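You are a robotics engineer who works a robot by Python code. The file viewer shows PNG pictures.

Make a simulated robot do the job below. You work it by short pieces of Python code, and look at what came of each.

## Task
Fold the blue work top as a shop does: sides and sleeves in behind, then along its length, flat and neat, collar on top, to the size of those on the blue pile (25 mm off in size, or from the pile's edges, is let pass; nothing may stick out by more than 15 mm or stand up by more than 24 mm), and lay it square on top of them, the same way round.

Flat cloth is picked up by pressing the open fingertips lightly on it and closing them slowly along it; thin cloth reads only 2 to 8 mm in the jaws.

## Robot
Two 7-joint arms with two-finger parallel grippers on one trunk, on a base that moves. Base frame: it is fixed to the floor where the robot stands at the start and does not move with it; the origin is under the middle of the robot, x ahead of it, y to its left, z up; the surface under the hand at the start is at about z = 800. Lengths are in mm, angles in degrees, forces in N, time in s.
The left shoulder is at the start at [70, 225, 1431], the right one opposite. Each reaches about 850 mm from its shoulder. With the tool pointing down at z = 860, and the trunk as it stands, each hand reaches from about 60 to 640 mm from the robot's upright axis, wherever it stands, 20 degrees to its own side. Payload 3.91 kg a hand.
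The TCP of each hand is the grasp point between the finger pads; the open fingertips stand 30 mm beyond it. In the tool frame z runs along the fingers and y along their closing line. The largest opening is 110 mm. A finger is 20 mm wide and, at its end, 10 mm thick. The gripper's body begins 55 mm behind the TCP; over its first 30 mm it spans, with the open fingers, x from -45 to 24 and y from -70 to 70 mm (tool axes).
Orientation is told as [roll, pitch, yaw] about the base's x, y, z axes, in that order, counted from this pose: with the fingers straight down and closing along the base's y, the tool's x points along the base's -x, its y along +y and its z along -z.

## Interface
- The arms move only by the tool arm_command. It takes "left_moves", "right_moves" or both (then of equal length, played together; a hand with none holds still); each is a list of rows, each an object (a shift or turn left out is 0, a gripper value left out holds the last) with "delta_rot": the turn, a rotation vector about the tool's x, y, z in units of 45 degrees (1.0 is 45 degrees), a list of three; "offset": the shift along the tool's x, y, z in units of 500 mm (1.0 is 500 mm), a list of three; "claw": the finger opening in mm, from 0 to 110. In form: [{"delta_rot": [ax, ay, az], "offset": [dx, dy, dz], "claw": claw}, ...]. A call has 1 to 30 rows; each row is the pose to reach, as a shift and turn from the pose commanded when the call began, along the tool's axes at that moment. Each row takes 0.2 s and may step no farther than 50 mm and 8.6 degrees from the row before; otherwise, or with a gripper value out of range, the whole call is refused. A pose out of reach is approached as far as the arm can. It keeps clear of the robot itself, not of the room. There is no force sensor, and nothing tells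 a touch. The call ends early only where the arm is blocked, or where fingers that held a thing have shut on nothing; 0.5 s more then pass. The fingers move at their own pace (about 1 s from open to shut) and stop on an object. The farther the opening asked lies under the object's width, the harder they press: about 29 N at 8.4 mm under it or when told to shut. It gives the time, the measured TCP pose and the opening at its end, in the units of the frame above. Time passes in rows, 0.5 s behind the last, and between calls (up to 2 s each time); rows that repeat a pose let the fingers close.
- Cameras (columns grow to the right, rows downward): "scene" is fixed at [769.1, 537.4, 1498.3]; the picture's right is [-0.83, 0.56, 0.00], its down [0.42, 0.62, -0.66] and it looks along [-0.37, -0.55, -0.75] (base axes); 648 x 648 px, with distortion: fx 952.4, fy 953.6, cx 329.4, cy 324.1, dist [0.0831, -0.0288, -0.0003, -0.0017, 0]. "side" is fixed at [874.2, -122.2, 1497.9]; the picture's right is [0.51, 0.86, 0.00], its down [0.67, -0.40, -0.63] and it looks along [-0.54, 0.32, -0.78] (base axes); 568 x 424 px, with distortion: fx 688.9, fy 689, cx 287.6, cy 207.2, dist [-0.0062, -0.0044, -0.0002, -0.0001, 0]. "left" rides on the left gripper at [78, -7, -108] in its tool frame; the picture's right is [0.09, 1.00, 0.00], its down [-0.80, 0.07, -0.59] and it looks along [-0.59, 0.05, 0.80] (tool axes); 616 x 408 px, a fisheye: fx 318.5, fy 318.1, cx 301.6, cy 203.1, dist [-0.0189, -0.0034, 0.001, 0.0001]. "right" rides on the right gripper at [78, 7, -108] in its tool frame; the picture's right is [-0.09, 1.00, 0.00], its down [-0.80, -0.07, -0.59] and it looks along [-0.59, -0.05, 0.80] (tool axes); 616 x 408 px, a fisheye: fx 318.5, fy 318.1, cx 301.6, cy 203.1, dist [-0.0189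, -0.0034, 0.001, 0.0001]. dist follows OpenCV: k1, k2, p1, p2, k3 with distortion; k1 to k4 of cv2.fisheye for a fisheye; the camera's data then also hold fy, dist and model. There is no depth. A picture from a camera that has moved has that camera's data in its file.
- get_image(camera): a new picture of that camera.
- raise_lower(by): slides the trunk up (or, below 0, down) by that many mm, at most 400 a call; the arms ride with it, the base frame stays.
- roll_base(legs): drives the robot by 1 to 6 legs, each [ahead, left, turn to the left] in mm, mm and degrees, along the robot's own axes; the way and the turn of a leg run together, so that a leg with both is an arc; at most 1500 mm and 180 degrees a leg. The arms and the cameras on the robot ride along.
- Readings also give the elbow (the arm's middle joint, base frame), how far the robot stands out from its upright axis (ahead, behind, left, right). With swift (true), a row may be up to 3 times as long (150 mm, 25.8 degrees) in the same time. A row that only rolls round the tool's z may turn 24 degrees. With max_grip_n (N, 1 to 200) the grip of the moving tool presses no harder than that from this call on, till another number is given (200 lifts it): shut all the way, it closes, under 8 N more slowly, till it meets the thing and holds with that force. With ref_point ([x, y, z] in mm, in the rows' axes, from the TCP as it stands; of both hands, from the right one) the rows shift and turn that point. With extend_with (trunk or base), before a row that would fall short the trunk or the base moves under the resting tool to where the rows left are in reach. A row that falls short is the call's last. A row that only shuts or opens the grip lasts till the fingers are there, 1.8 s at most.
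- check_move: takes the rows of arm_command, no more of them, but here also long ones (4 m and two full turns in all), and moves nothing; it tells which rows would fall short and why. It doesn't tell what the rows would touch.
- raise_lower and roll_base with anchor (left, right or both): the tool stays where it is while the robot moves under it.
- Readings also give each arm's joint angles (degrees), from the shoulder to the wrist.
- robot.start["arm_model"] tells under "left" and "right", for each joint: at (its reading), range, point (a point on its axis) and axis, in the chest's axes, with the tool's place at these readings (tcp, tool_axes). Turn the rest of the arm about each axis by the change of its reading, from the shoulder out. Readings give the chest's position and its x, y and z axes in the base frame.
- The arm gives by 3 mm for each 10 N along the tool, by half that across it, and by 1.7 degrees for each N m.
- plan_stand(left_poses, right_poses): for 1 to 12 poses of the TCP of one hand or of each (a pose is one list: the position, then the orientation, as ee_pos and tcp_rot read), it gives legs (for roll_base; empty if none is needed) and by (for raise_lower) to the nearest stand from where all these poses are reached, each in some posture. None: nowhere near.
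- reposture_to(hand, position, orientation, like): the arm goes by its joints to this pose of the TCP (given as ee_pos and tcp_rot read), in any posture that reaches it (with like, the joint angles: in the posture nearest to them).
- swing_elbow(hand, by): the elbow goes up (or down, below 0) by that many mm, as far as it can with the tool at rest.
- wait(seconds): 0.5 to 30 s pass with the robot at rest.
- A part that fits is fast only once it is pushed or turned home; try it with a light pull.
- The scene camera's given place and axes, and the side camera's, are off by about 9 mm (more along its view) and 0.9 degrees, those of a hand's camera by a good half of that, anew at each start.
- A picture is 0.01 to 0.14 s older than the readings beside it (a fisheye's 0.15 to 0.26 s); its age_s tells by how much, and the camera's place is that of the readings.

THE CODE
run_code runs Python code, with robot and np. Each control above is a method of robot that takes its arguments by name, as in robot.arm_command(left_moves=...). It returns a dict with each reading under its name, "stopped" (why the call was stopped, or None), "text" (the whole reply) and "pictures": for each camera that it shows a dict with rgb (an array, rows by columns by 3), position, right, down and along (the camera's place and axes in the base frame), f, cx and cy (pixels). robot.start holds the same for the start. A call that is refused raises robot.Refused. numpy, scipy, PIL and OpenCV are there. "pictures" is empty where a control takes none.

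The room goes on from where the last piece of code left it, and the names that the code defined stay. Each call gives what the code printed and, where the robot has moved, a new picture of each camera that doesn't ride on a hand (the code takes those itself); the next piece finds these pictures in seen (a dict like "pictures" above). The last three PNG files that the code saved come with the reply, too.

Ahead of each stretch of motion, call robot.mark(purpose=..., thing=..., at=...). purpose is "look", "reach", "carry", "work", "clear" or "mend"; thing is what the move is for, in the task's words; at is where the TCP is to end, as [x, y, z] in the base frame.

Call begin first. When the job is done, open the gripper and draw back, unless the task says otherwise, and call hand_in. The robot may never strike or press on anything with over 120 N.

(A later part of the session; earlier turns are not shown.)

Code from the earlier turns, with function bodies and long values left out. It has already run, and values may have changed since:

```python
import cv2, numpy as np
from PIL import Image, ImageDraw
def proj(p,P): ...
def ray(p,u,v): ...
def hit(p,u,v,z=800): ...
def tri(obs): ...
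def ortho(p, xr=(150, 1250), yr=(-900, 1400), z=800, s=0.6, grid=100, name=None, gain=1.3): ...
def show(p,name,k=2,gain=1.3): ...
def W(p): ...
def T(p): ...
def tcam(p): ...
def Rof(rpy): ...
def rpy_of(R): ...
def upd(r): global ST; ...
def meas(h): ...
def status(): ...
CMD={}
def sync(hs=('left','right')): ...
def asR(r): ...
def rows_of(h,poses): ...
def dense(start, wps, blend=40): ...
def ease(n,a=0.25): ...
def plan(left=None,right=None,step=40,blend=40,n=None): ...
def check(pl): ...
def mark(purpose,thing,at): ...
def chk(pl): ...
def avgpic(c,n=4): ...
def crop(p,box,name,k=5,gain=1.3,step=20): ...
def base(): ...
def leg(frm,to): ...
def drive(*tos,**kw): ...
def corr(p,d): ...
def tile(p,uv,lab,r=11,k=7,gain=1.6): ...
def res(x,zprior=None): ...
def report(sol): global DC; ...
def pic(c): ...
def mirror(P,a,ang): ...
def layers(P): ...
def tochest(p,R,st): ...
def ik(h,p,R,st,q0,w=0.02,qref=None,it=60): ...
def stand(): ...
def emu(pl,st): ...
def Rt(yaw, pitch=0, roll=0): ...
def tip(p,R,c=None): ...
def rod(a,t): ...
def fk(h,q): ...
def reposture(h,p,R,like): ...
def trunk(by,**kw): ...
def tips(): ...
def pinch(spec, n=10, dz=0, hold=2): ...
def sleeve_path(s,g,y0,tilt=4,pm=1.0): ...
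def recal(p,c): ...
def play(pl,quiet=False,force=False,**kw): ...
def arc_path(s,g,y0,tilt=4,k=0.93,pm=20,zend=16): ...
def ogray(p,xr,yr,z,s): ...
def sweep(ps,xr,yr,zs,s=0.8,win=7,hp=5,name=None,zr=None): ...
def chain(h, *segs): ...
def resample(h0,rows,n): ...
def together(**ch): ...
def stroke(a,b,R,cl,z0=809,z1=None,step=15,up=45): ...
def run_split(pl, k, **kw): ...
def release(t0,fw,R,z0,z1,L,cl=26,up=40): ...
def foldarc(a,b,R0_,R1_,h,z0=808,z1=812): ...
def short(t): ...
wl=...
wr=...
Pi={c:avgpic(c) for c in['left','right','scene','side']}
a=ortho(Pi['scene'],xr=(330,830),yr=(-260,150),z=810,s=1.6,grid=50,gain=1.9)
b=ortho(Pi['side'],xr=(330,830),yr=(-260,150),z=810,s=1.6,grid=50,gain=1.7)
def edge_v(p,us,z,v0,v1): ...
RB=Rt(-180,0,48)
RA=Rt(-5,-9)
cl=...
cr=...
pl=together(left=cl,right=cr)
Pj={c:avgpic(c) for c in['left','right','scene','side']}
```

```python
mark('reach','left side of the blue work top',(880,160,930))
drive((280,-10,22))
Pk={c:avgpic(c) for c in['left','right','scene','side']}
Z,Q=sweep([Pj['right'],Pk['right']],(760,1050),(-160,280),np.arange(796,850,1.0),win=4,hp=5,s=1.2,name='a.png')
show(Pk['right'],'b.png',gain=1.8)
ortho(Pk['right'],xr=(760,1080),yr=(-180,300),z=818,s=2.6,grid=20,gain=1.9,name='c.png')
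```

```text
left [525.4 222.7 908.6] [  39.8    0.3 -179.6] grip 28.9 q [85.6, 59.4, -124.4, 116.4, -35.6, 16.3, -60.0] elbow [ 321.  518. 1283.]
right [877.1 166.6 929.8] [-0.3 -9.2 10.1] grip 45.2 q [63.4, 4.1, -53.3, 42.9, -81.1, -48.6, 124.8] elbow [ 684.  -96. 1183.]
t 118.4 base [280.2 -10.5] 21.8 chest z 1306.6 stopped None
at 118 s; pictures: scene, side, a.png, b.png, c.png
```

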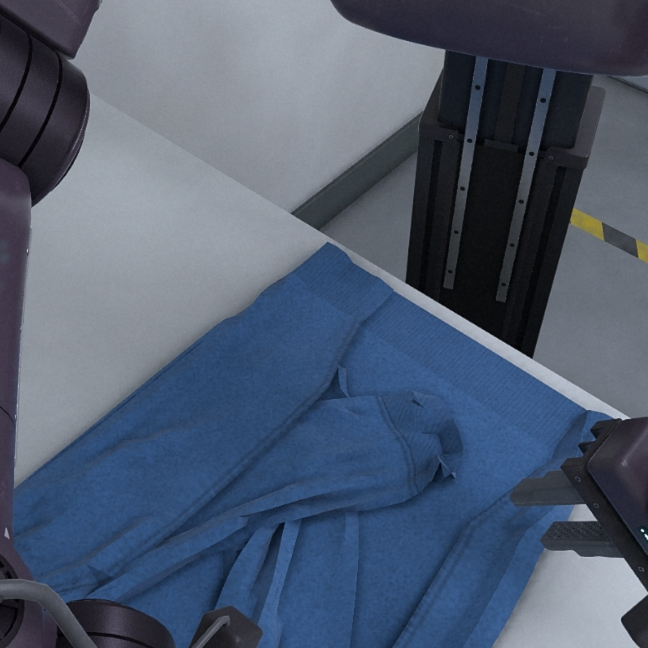

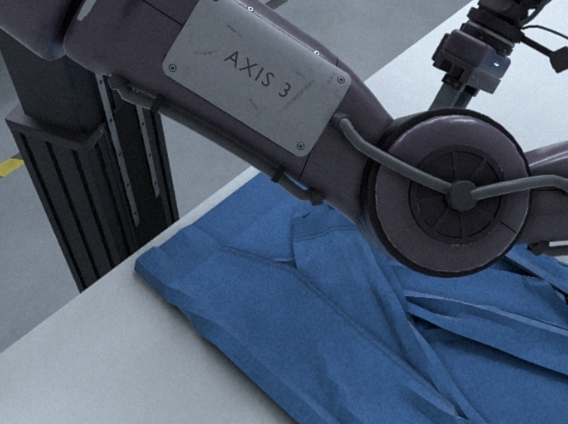

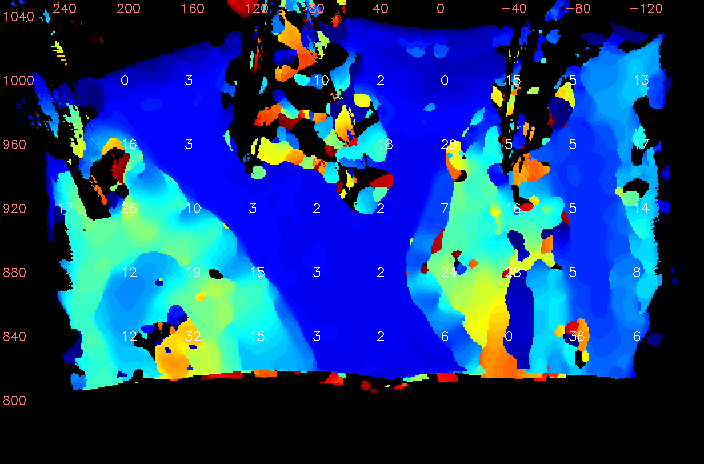

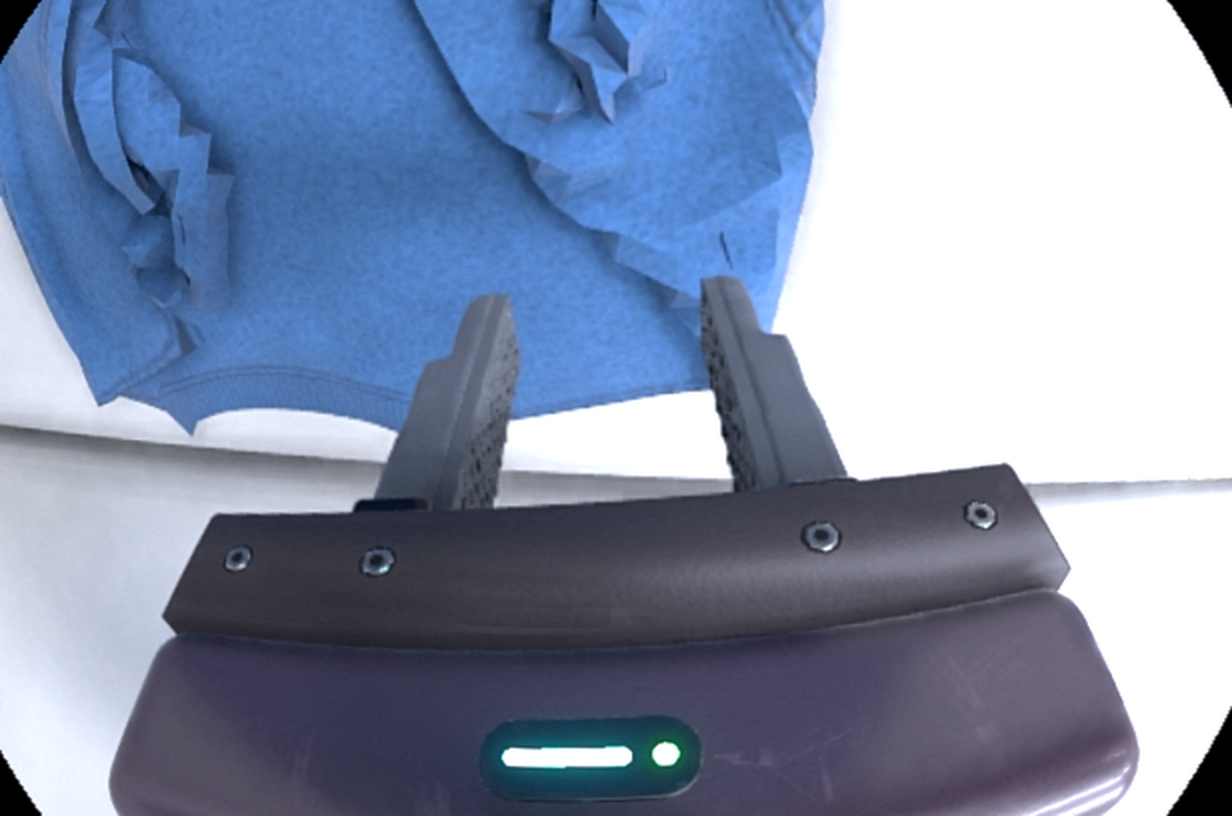

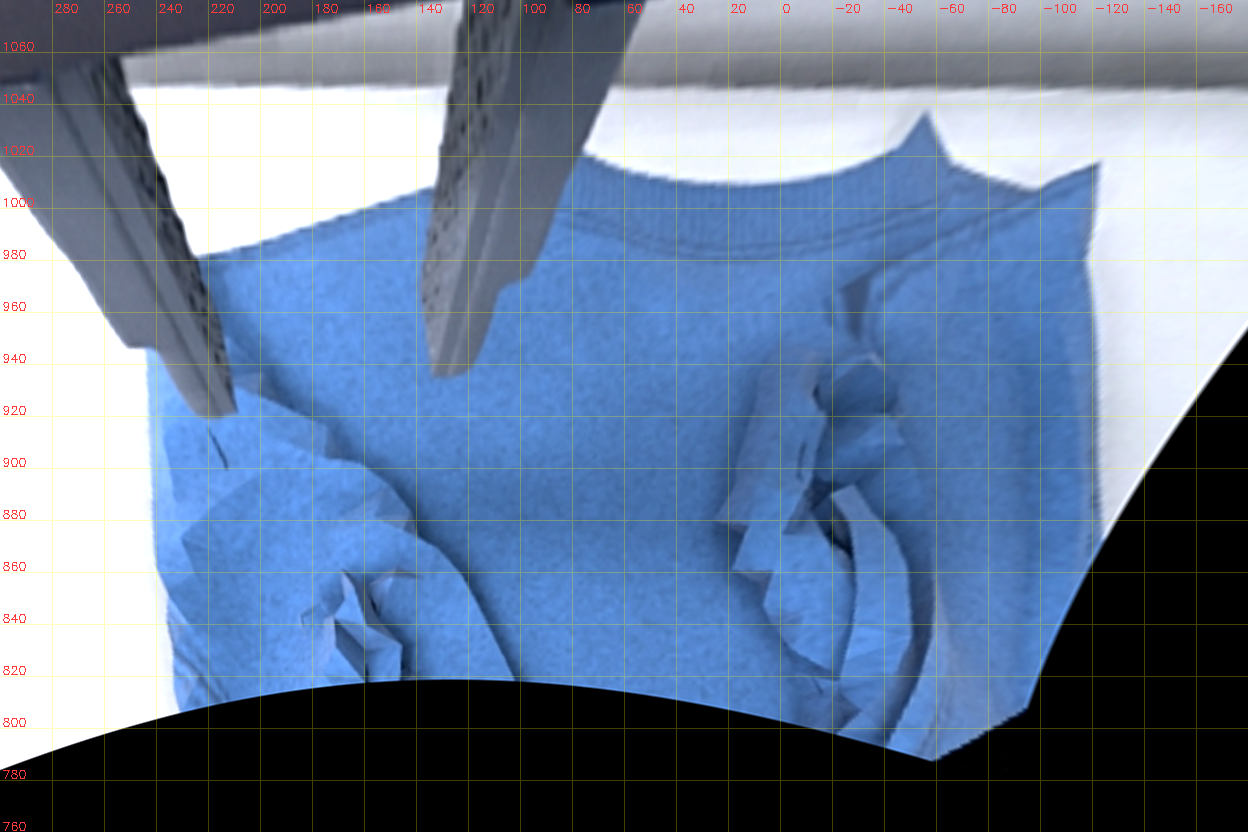

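```python
sync()
Rp=Rt(12,-4)
cr=chain('right',('go',[tip((860,40,880),Rp,14),tip((842,-30,860),Rp,10),tip((842,-31,828),Rp,10)],40,15),('rows',[tip((842,-31,z),Rp,10) for z in(820,814,811)]))
pl={'right':sum(cr,[])}
mark('work','right sleeve cap of the blue work top',(842,-31,841))
play(pl,quiet=True);tips()
show(pic('right'),'a.png',gain=1.8)
```

```text
left tip [525.9 202.8 885.8] cmd err [ 0.2 -0.8  0.3] grip 28.9
right tip [841.5 -31.9 812.2] cmd err [-0.6 -0.9  1.2] grip 9.9
at 121 s; pictures: scene, side, a.png
```

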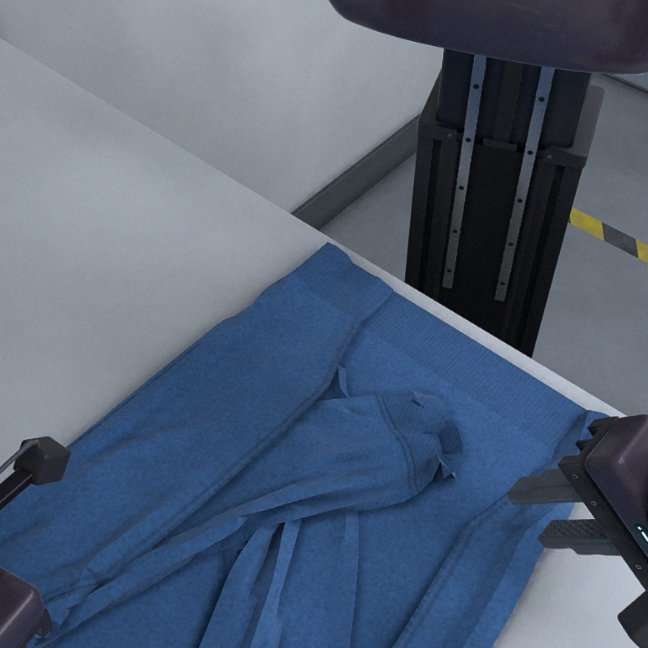

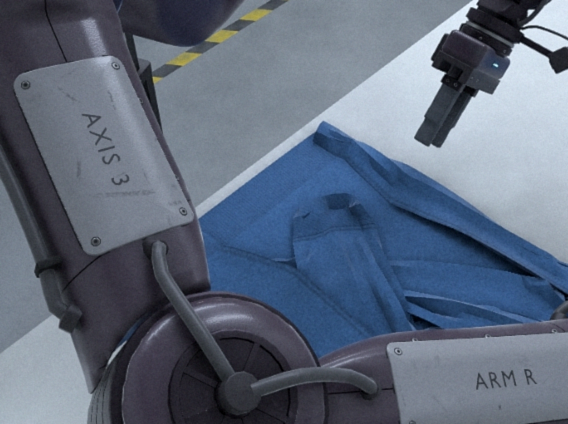

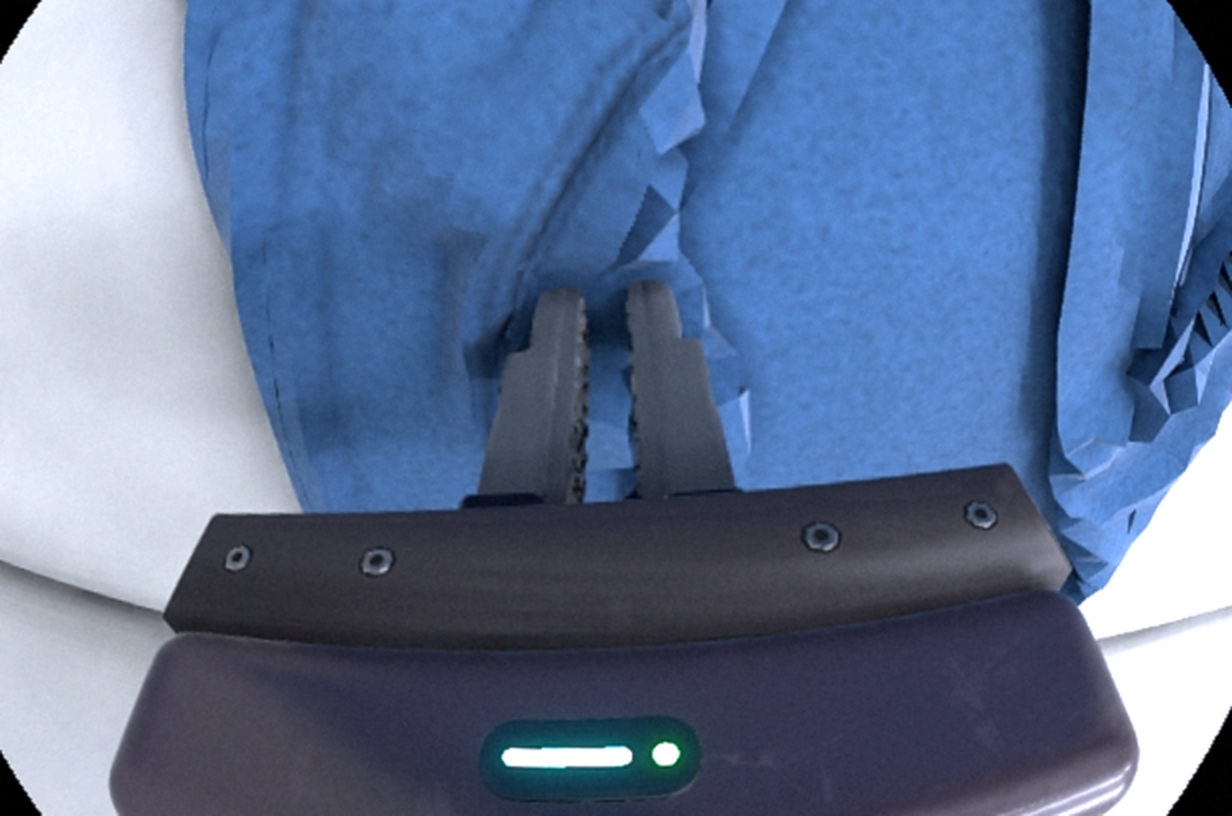

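```python
def pat(p,R,cl,z=808,up=842): return [tip((*p,up),R,cl),tip((*p,(up+z)/2),R,cl),tip((*p,z+2),R,cl),tip((*p,z),R,cl),tip((*p,(up+z)/2),R,cl)]
rows=[tip((842,-31,808),Rp,10),tip((842,-31,826),Rp,10)]+pat((876,-16),Rp,10)+pat((912,-20),Rt(10,-6),10)+[tip((885,-24,845),Rp,10),tip((845,-30,848),Rp,10)]+pat((806,-30),Rp,10)
cr=chain('right',('rows',rows),('go',[tip((810,-30,860),Rp,14),tip((850,-10,905),Rt(10,-9),44)],35))
play({'right':sum(cr,[])},quiet=True);tips()
Pl={'right':avgpic('right')}
show(Pl['right'],'a.png',gain=1.8)
```

```text
left tip [526.  202.6 885.8] cmd err [ 0.4 -0.9  0.3] grip 28.9
right tip [849.1 -11.4 905.8] cmd err [-0.9 -1.5  0.8] grip 43.6
at 126 s; pictures: scene, side, a.png
```

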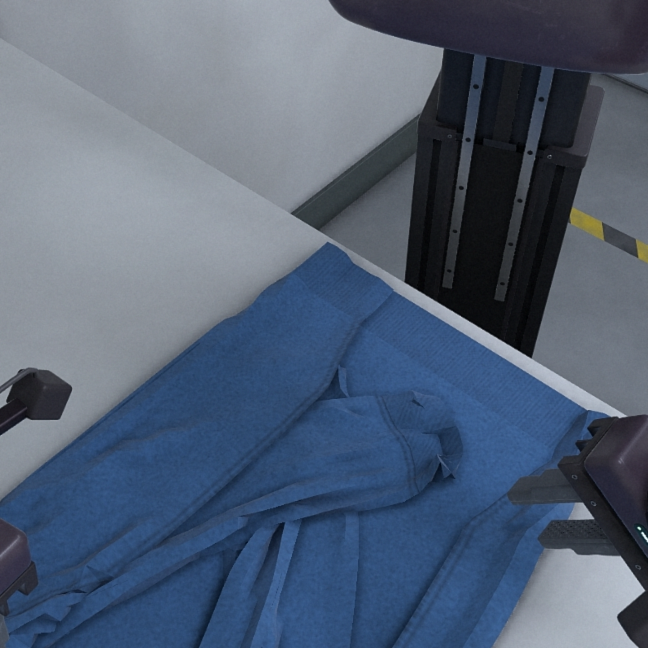

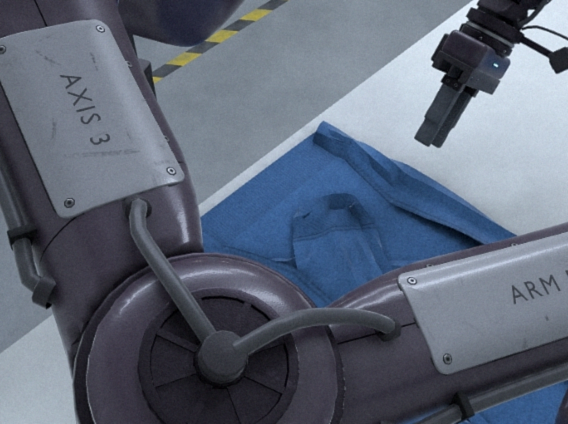

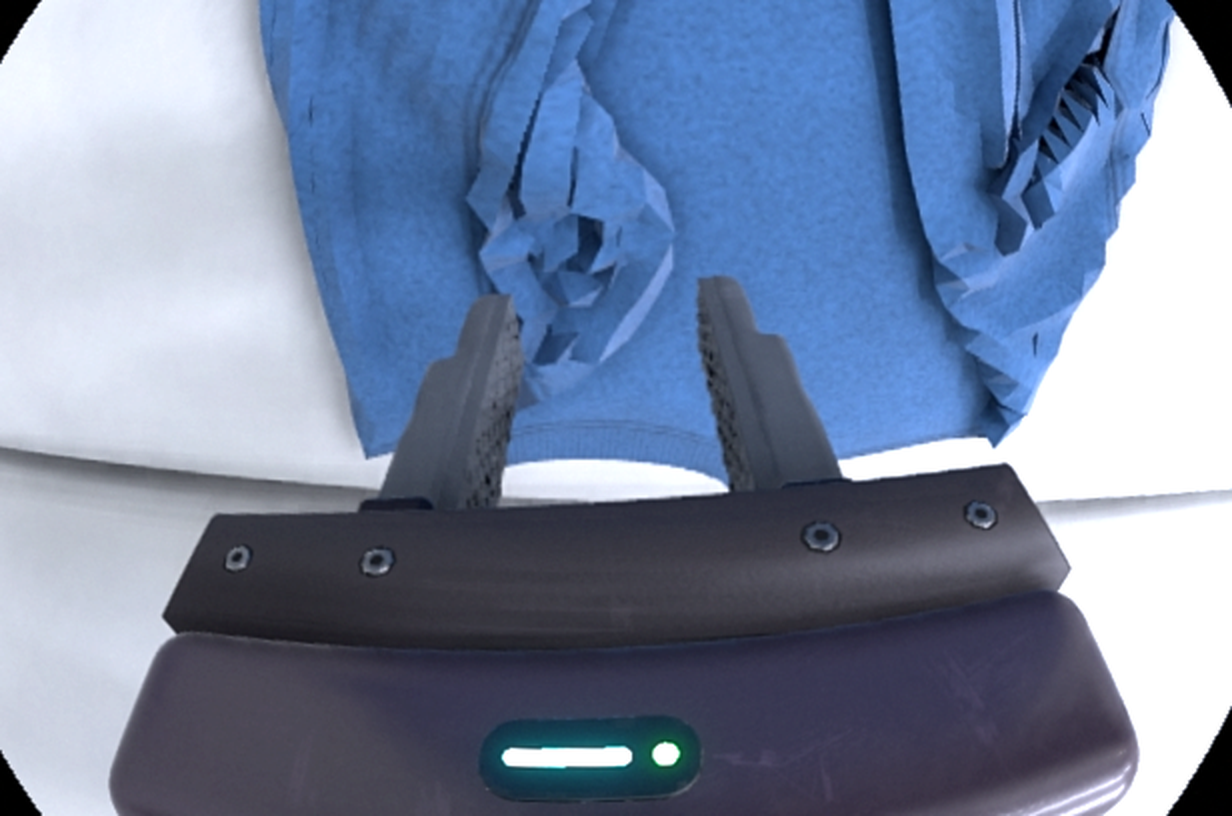

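```python
mark('reach','left sleeve cap of the blue work top',(850,130,930))
play(plan(right=[tip((845,130,900),Rt(12,-9),44)],step=40),quiet=True);tips()
Pm={c:avgpic(c) for c in['left','right']}
Z,Q=sweep([Pl['right'],Pm['right']],(730,1050),(-160,280),np.arange(796,850,1.0),win=4,hp=5,s=1.2,name='a.png')
ortho(Pm['right'],xr=(740,1060),yr=(-150,300),z=818,s=2.8,grid=20,gain=1.9,name='b.png')
show(Pm['right'],'c.png',gain=1.8)
```

```text
left tip [525.9 203.  885.9] cmd err [ 0.3 -0.5  0.3] grip 28.9
right tip [845.4 128.9 900.5] cmd err [ 0.5 -1.1  0.5] grip 43.6
at 128 s; pictures: scene, side, a.png, b.png, c.png
```

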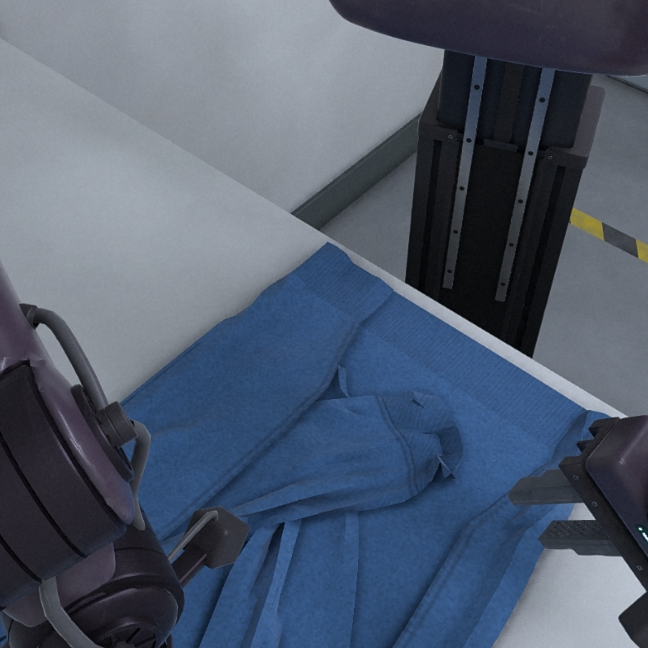

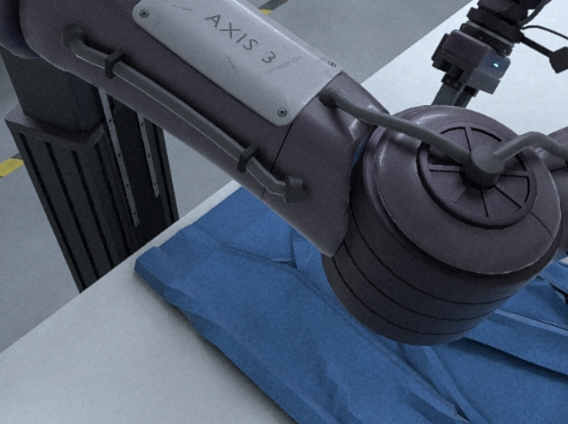

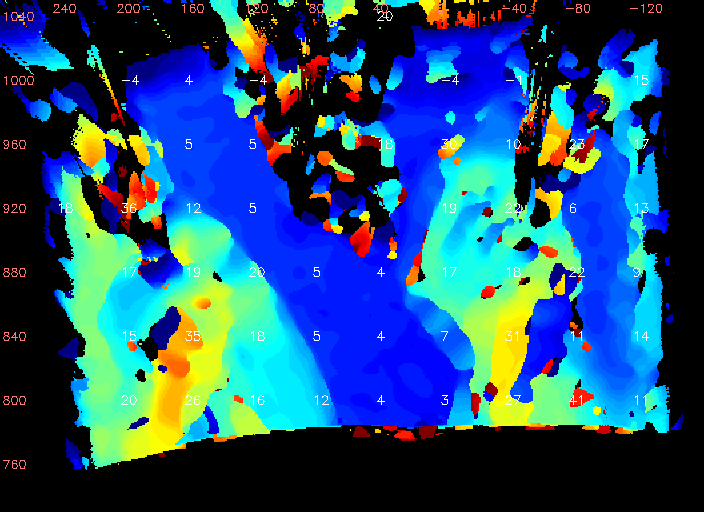

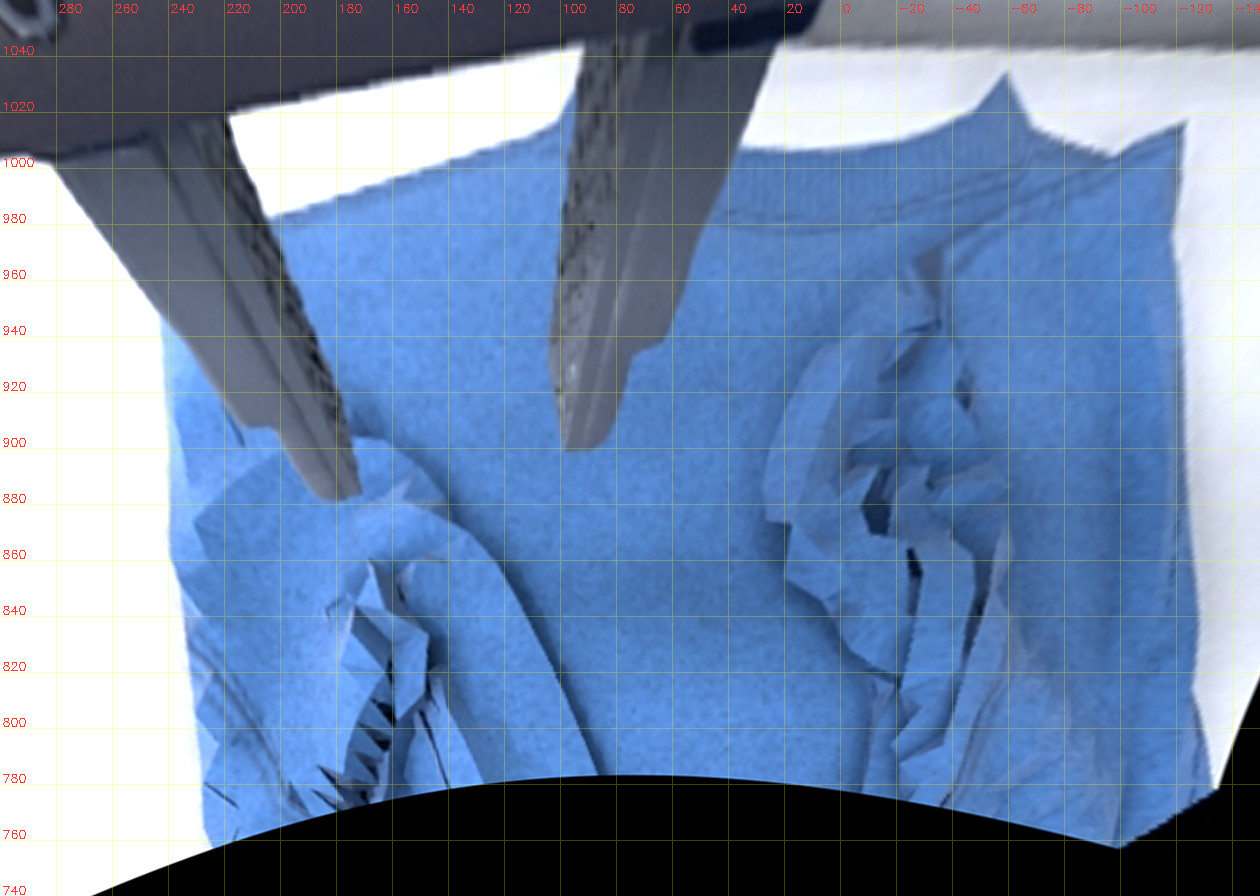

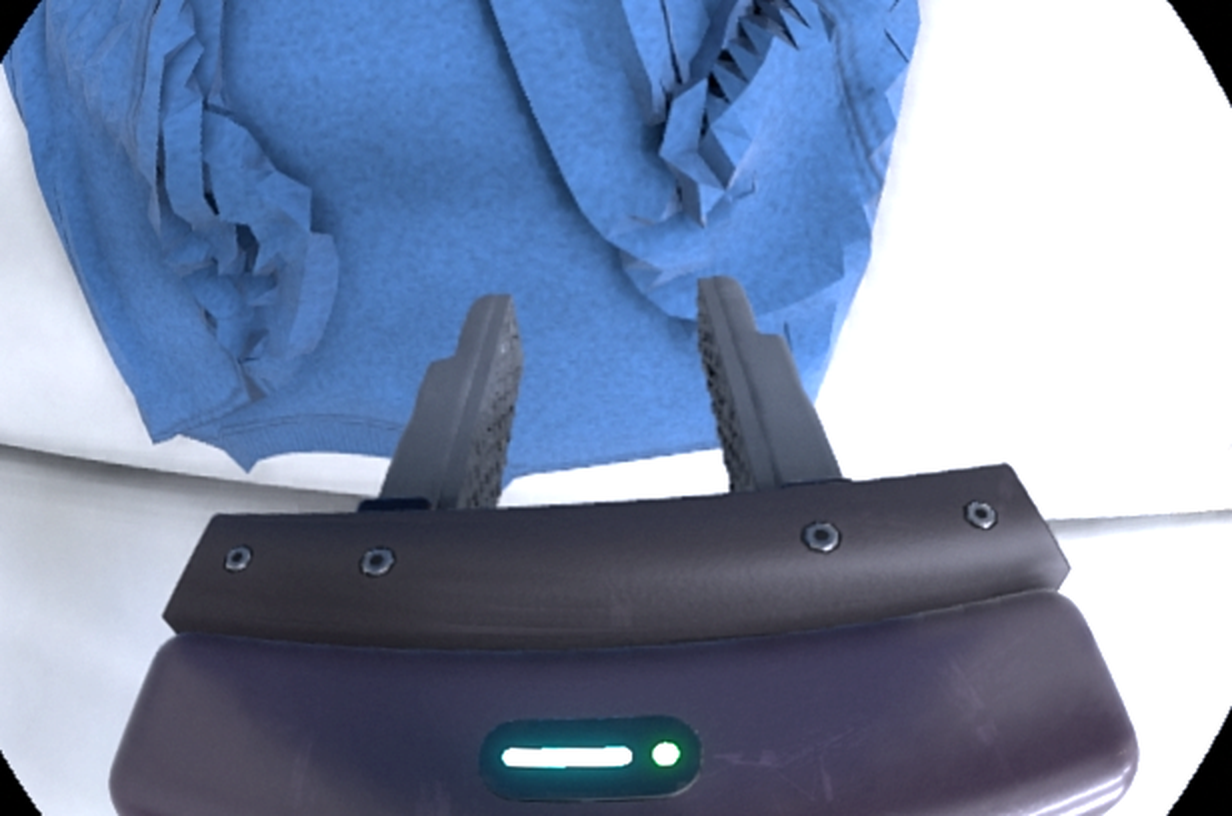

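```python
sync()
RB=Rt(-178,0,0);RA=Rt(3,-6)
cl=chain('left',('go',[tip((540,185,862),Rt(-178,0,12),40),tip((545,176,830),RB,40),tip((545,176,812),RB,40)],35,12))
cr=chain('right',('go',[tip((848,185,880),Rt(6,-7),90),tip((850,196,850),RA,96),tip((850,196,822),RA,96)],35,12))
pl=together(left=cl,right=cr);print(len(pl['left']),short(chk(pl)))
ext={'left':pl['left']+[tip((545,158,805),RB),tip((543,110,880),RB),tip((543,50,850),Rt(-180,0,-10)),tip((543,30,822),Rt(-180,0,-15)),tip((543,5,850),Rt(-180,0,-15))],
     'right':pl['right']+[tip((850,152,813),RA),tip((851,122,890),RA),tip((851,85,880),Rt(3,-6,20)),tip((851,55,828),Rt(3,-6,38)),tip((851,20,860),Rt(3,-6,38))]}
print(short(chk(ext)))
```

```text
9 OK
left hand would fall short: row 13, 14 (row 13: the arm would meet the robot's body
at 128 s; pictures: scene, side
```

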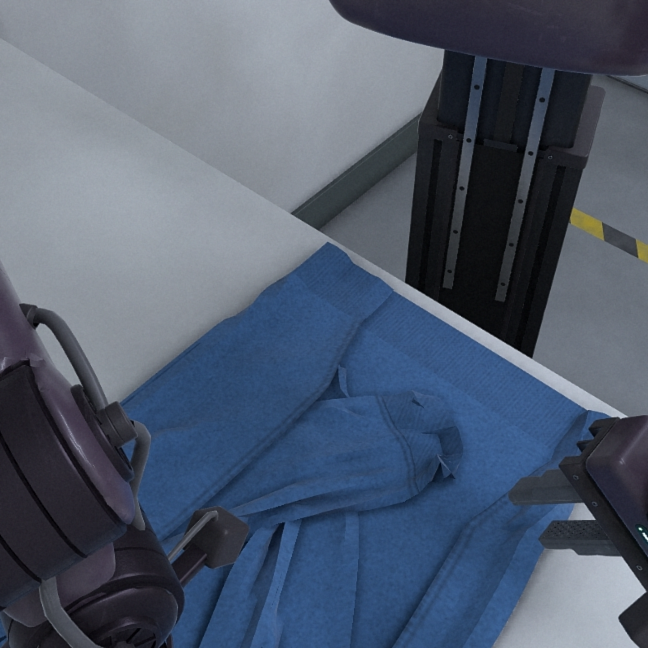

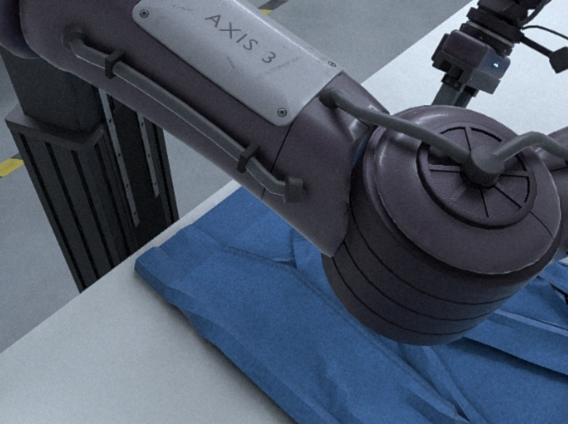

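```python
ext['left']=pl['left']+[tip((545,158,805),RB),tip((543,110,880),RB),tip((543,50,850),RB),tip((543,25,822),RB),tip((543,15,850),RB)]
print(short(chk(ext)))
mark('reach','left side of the blue work top',(545,176,835))
play(pl,quiet=True);tips()
Pn={c:avgpic(c) for c in['left','right']}
a=ortho(Pn['left'],xr=(470,630),yr=(100,260),z=809,s=4,grid=20,gain=1.9);b=ortho(Pn['right'],xr=(770,930),yr=(110,270),z=820,s=4,grid=20,gain=1.9)
Image.fromarray(np.hstack([a,b])).save('a.png');show(Pn['left'],'b.png',gain=1.8);show(Pn['right'],'c.png',gain=1.8)
```

```text
OK
left tip [545.  176.2 812.2] cmd err [-0.1  0.2  0.2] grip 38.9
right tip [849.6 197.2 821.2] cmd err [-0.5  1.2 -0.8] grip 93.9
at 131 s; pictures: scene, side, a.png, b.png, c.png
```

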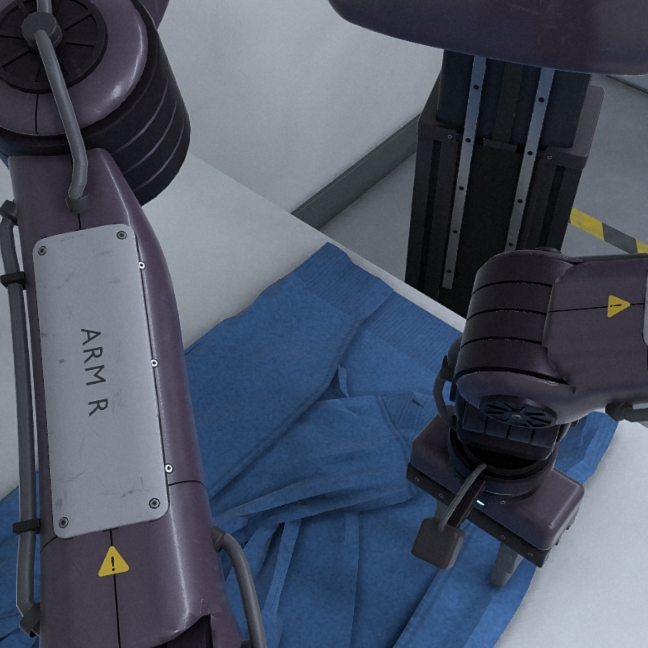

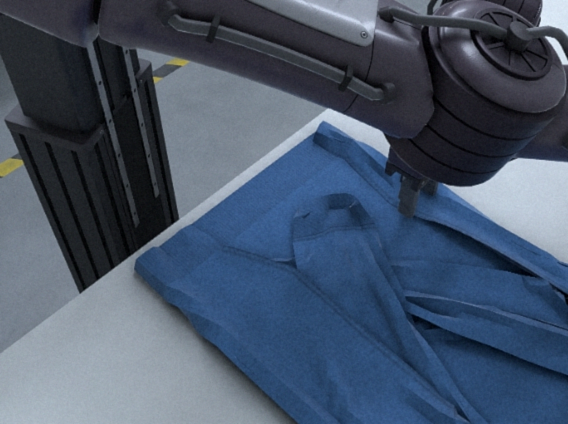

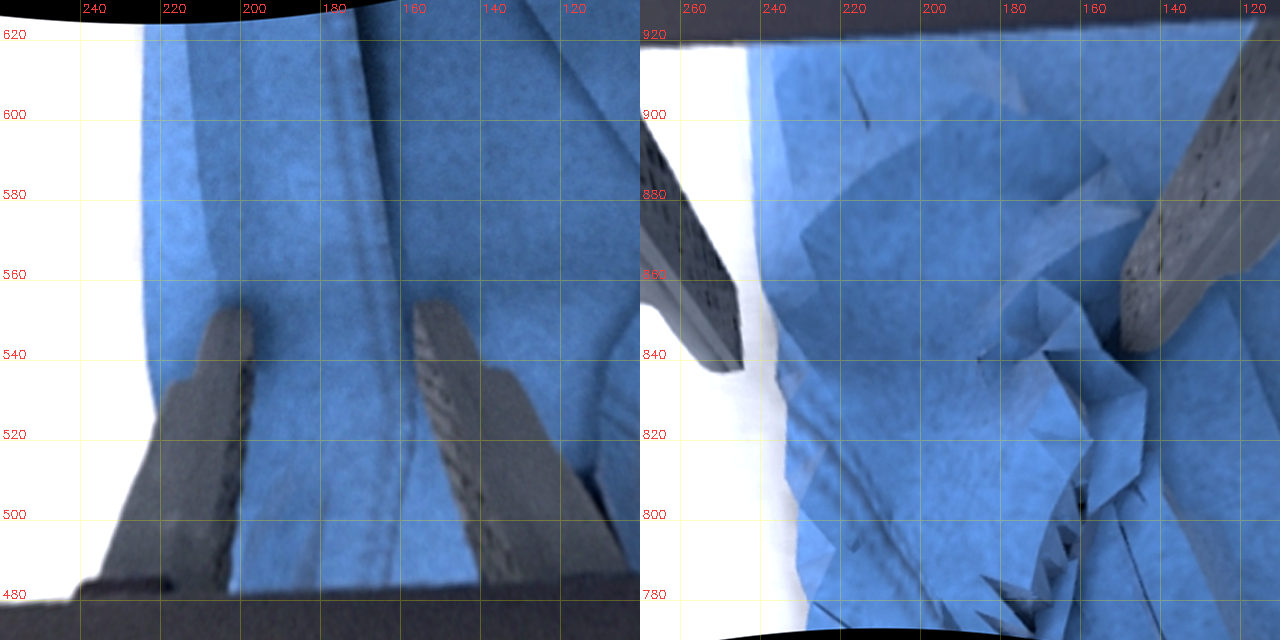

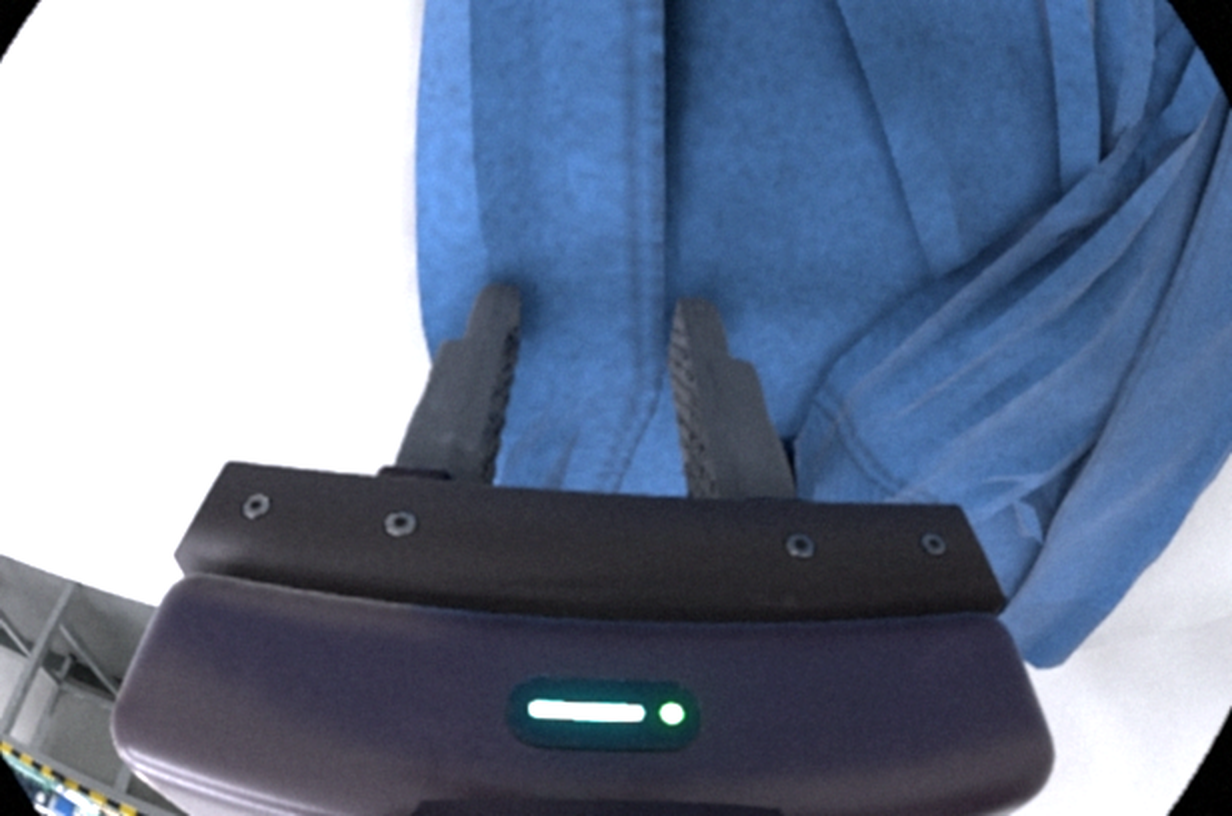

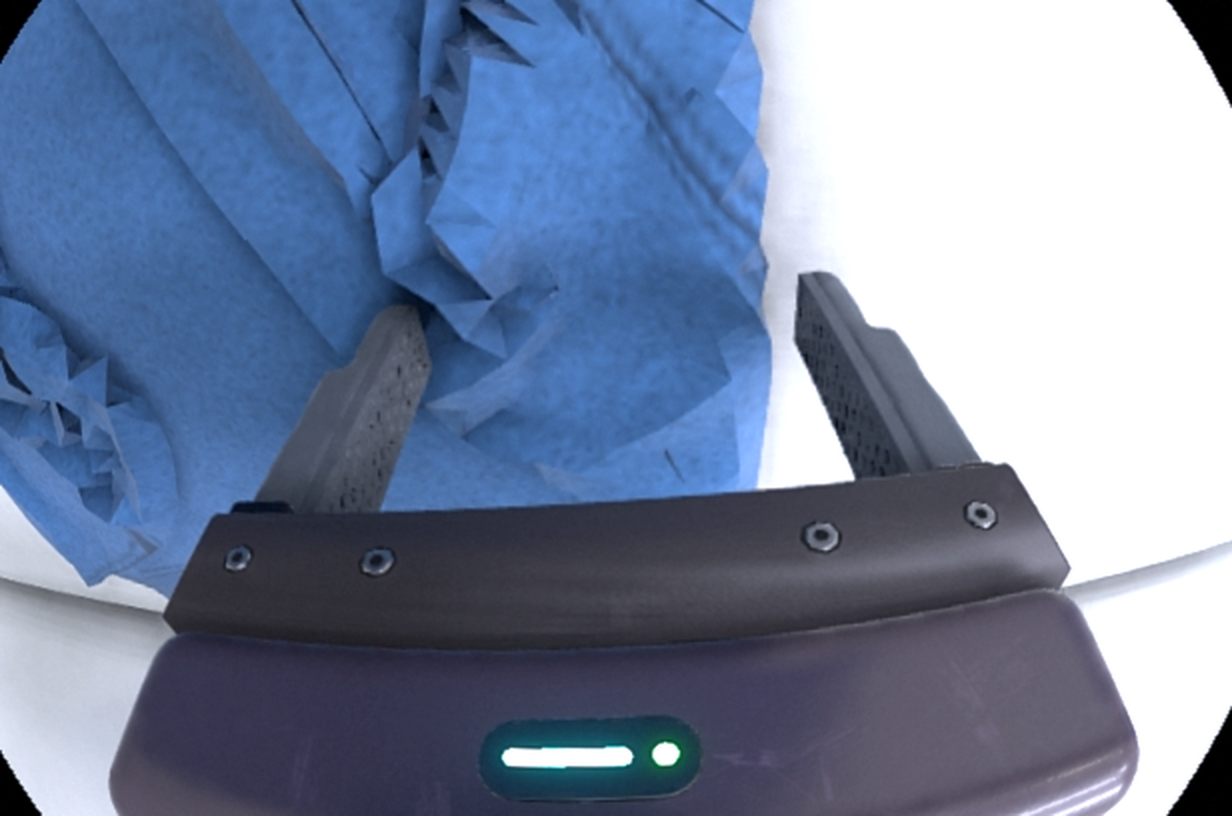

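```python
sync();CMD['left'][2]=39.;CMD['right'][2]=94.
play({'left':[tip((545,176,z),RB,39) for z in(808,804.3)],'right':[tip((850,195,z),RA,94) for z in(816,812.5)]},quiet=True);tips()
mark('work','left side of the blue work top',(543,25,852))
a=pinch({'left':1},n=7,hold=1)['left'];b=pinch({'right':-1},n=12,hold=1)['right']
a=[tuple(CMD['left'])]*(len(b)-len(a))+a
play({'left':a,'right':b},quiet=True);tips()
show(pic('left'),'a.png',gain=1.8);show(pic('right'),'b.png',gain=1.8)
```

```text
left tip [545.1 176.  805. ] cmd err [0.3 0.1 0.7] grip 39.0
right tip [850.2 194.8 813. ] cmd err [ 0.3 -0.3  0.5] grip 93.9
left tip [545.6 159.  804.6] cmd err [ 0.1 -0.   0.3] grip 5.5
right tip [852.1 149.3 813.6] cmd err [-0.2 -1.4  1.1] grip 7.6
at 135 s; pictures: scene, side, a.png, b.png
```

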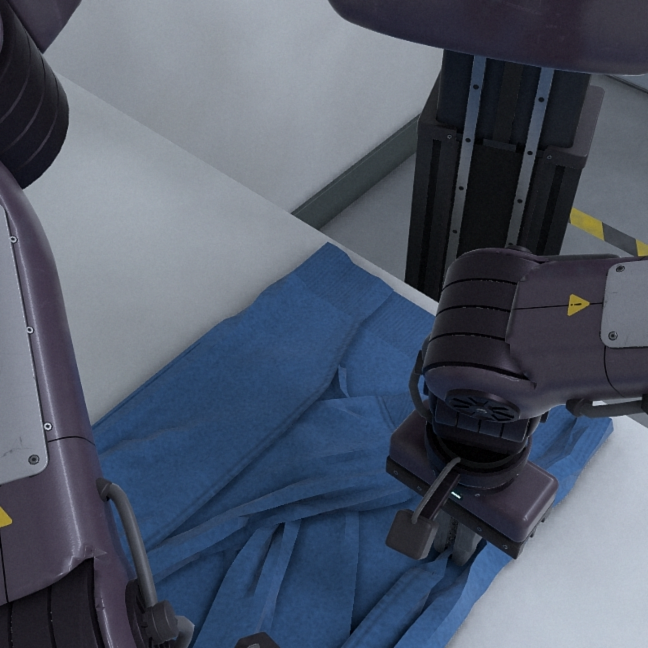

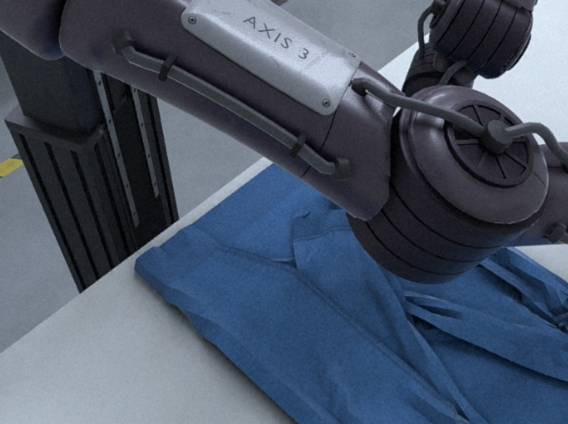

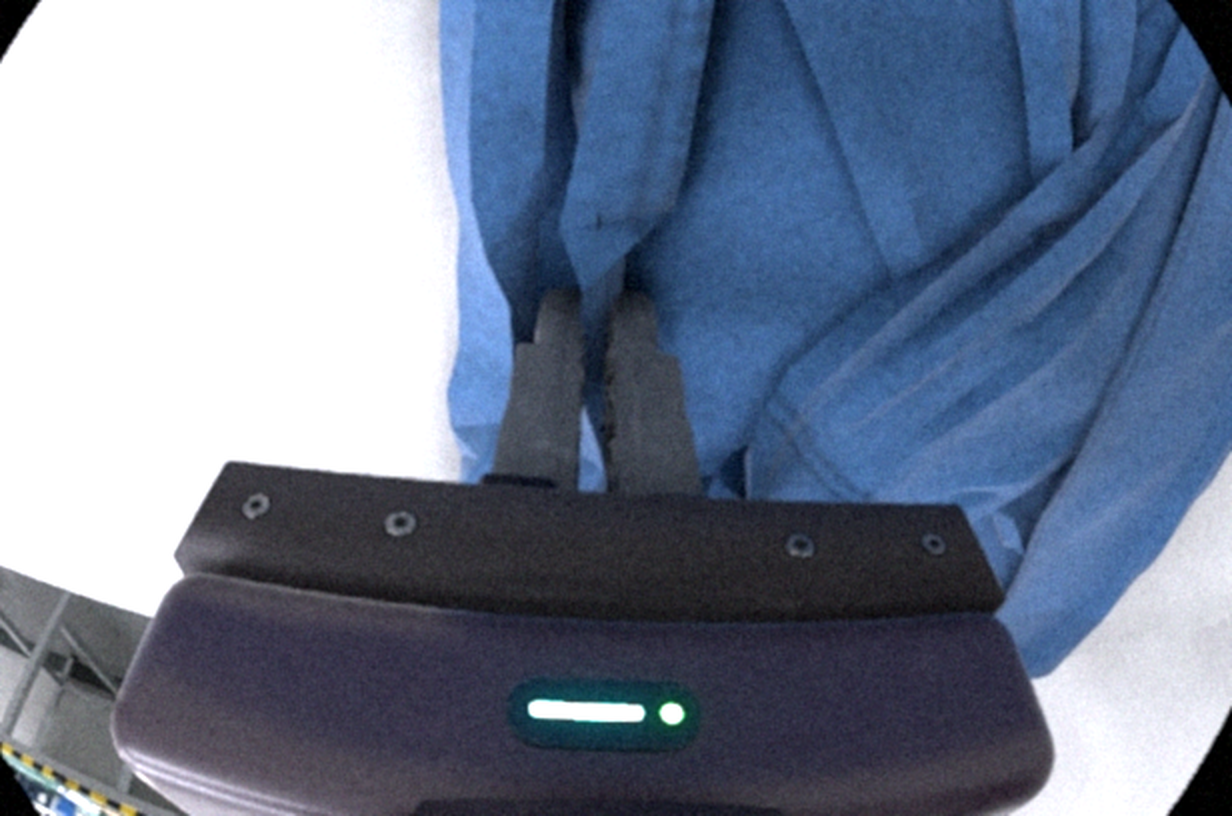

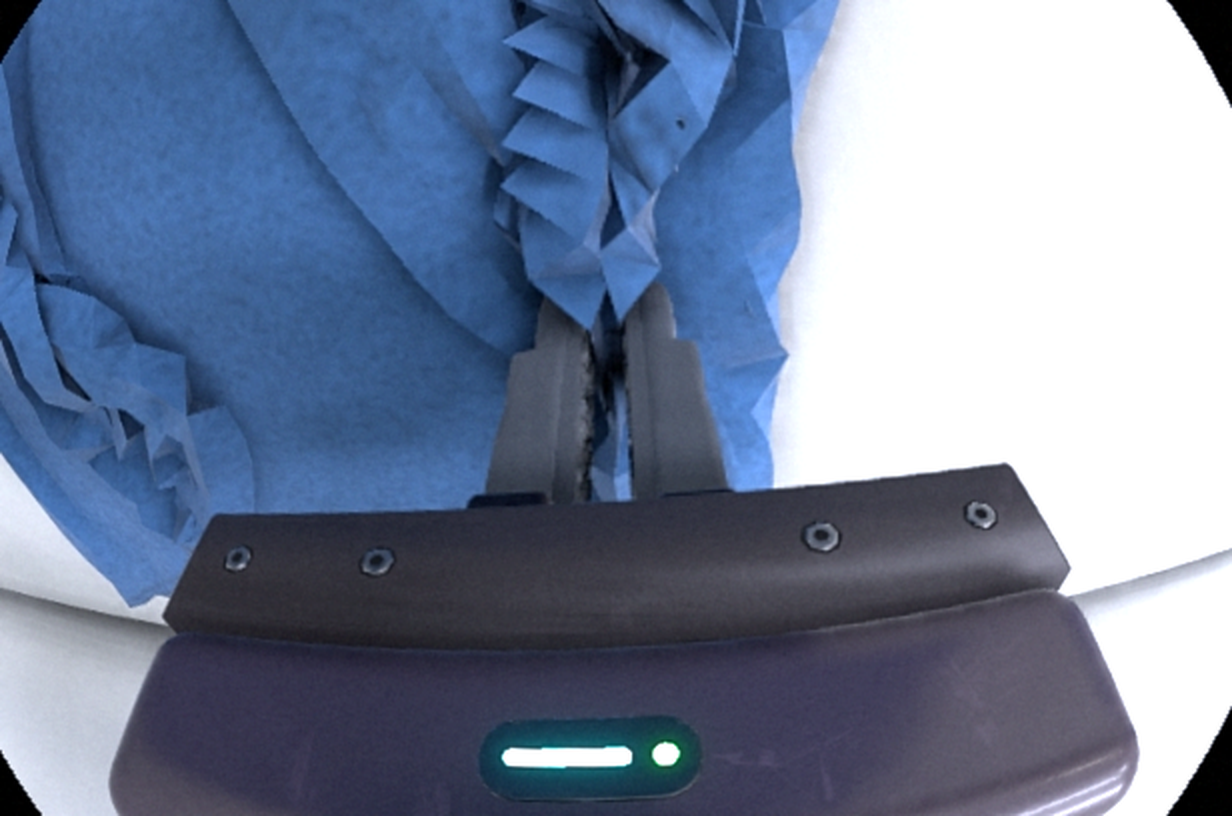

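```python
wl=[tip((544,148,840),RB),tip((543,118,885),RB)]
wr=[tip((852,143,850),RA),tip((853,118,893),Rt(3,-6,5))]
play(plan(left=wl,right=wr,step=22,blend=12),quiet=True);tips()
show(pic('left'),'a.png',gain=1.8);show(pic('right'),'b.png',gain=1.8)
```

```text
left tip [542.9 118.5 884.2] cmd err [-0.   0.5 -0.8] grip 5.5
right tip [853.4 117.1 893.5] cmd err [ 0.5 -1.   0.5] grip 7.6
at 137 s; pictures: scene, side, a.png, b.png
```

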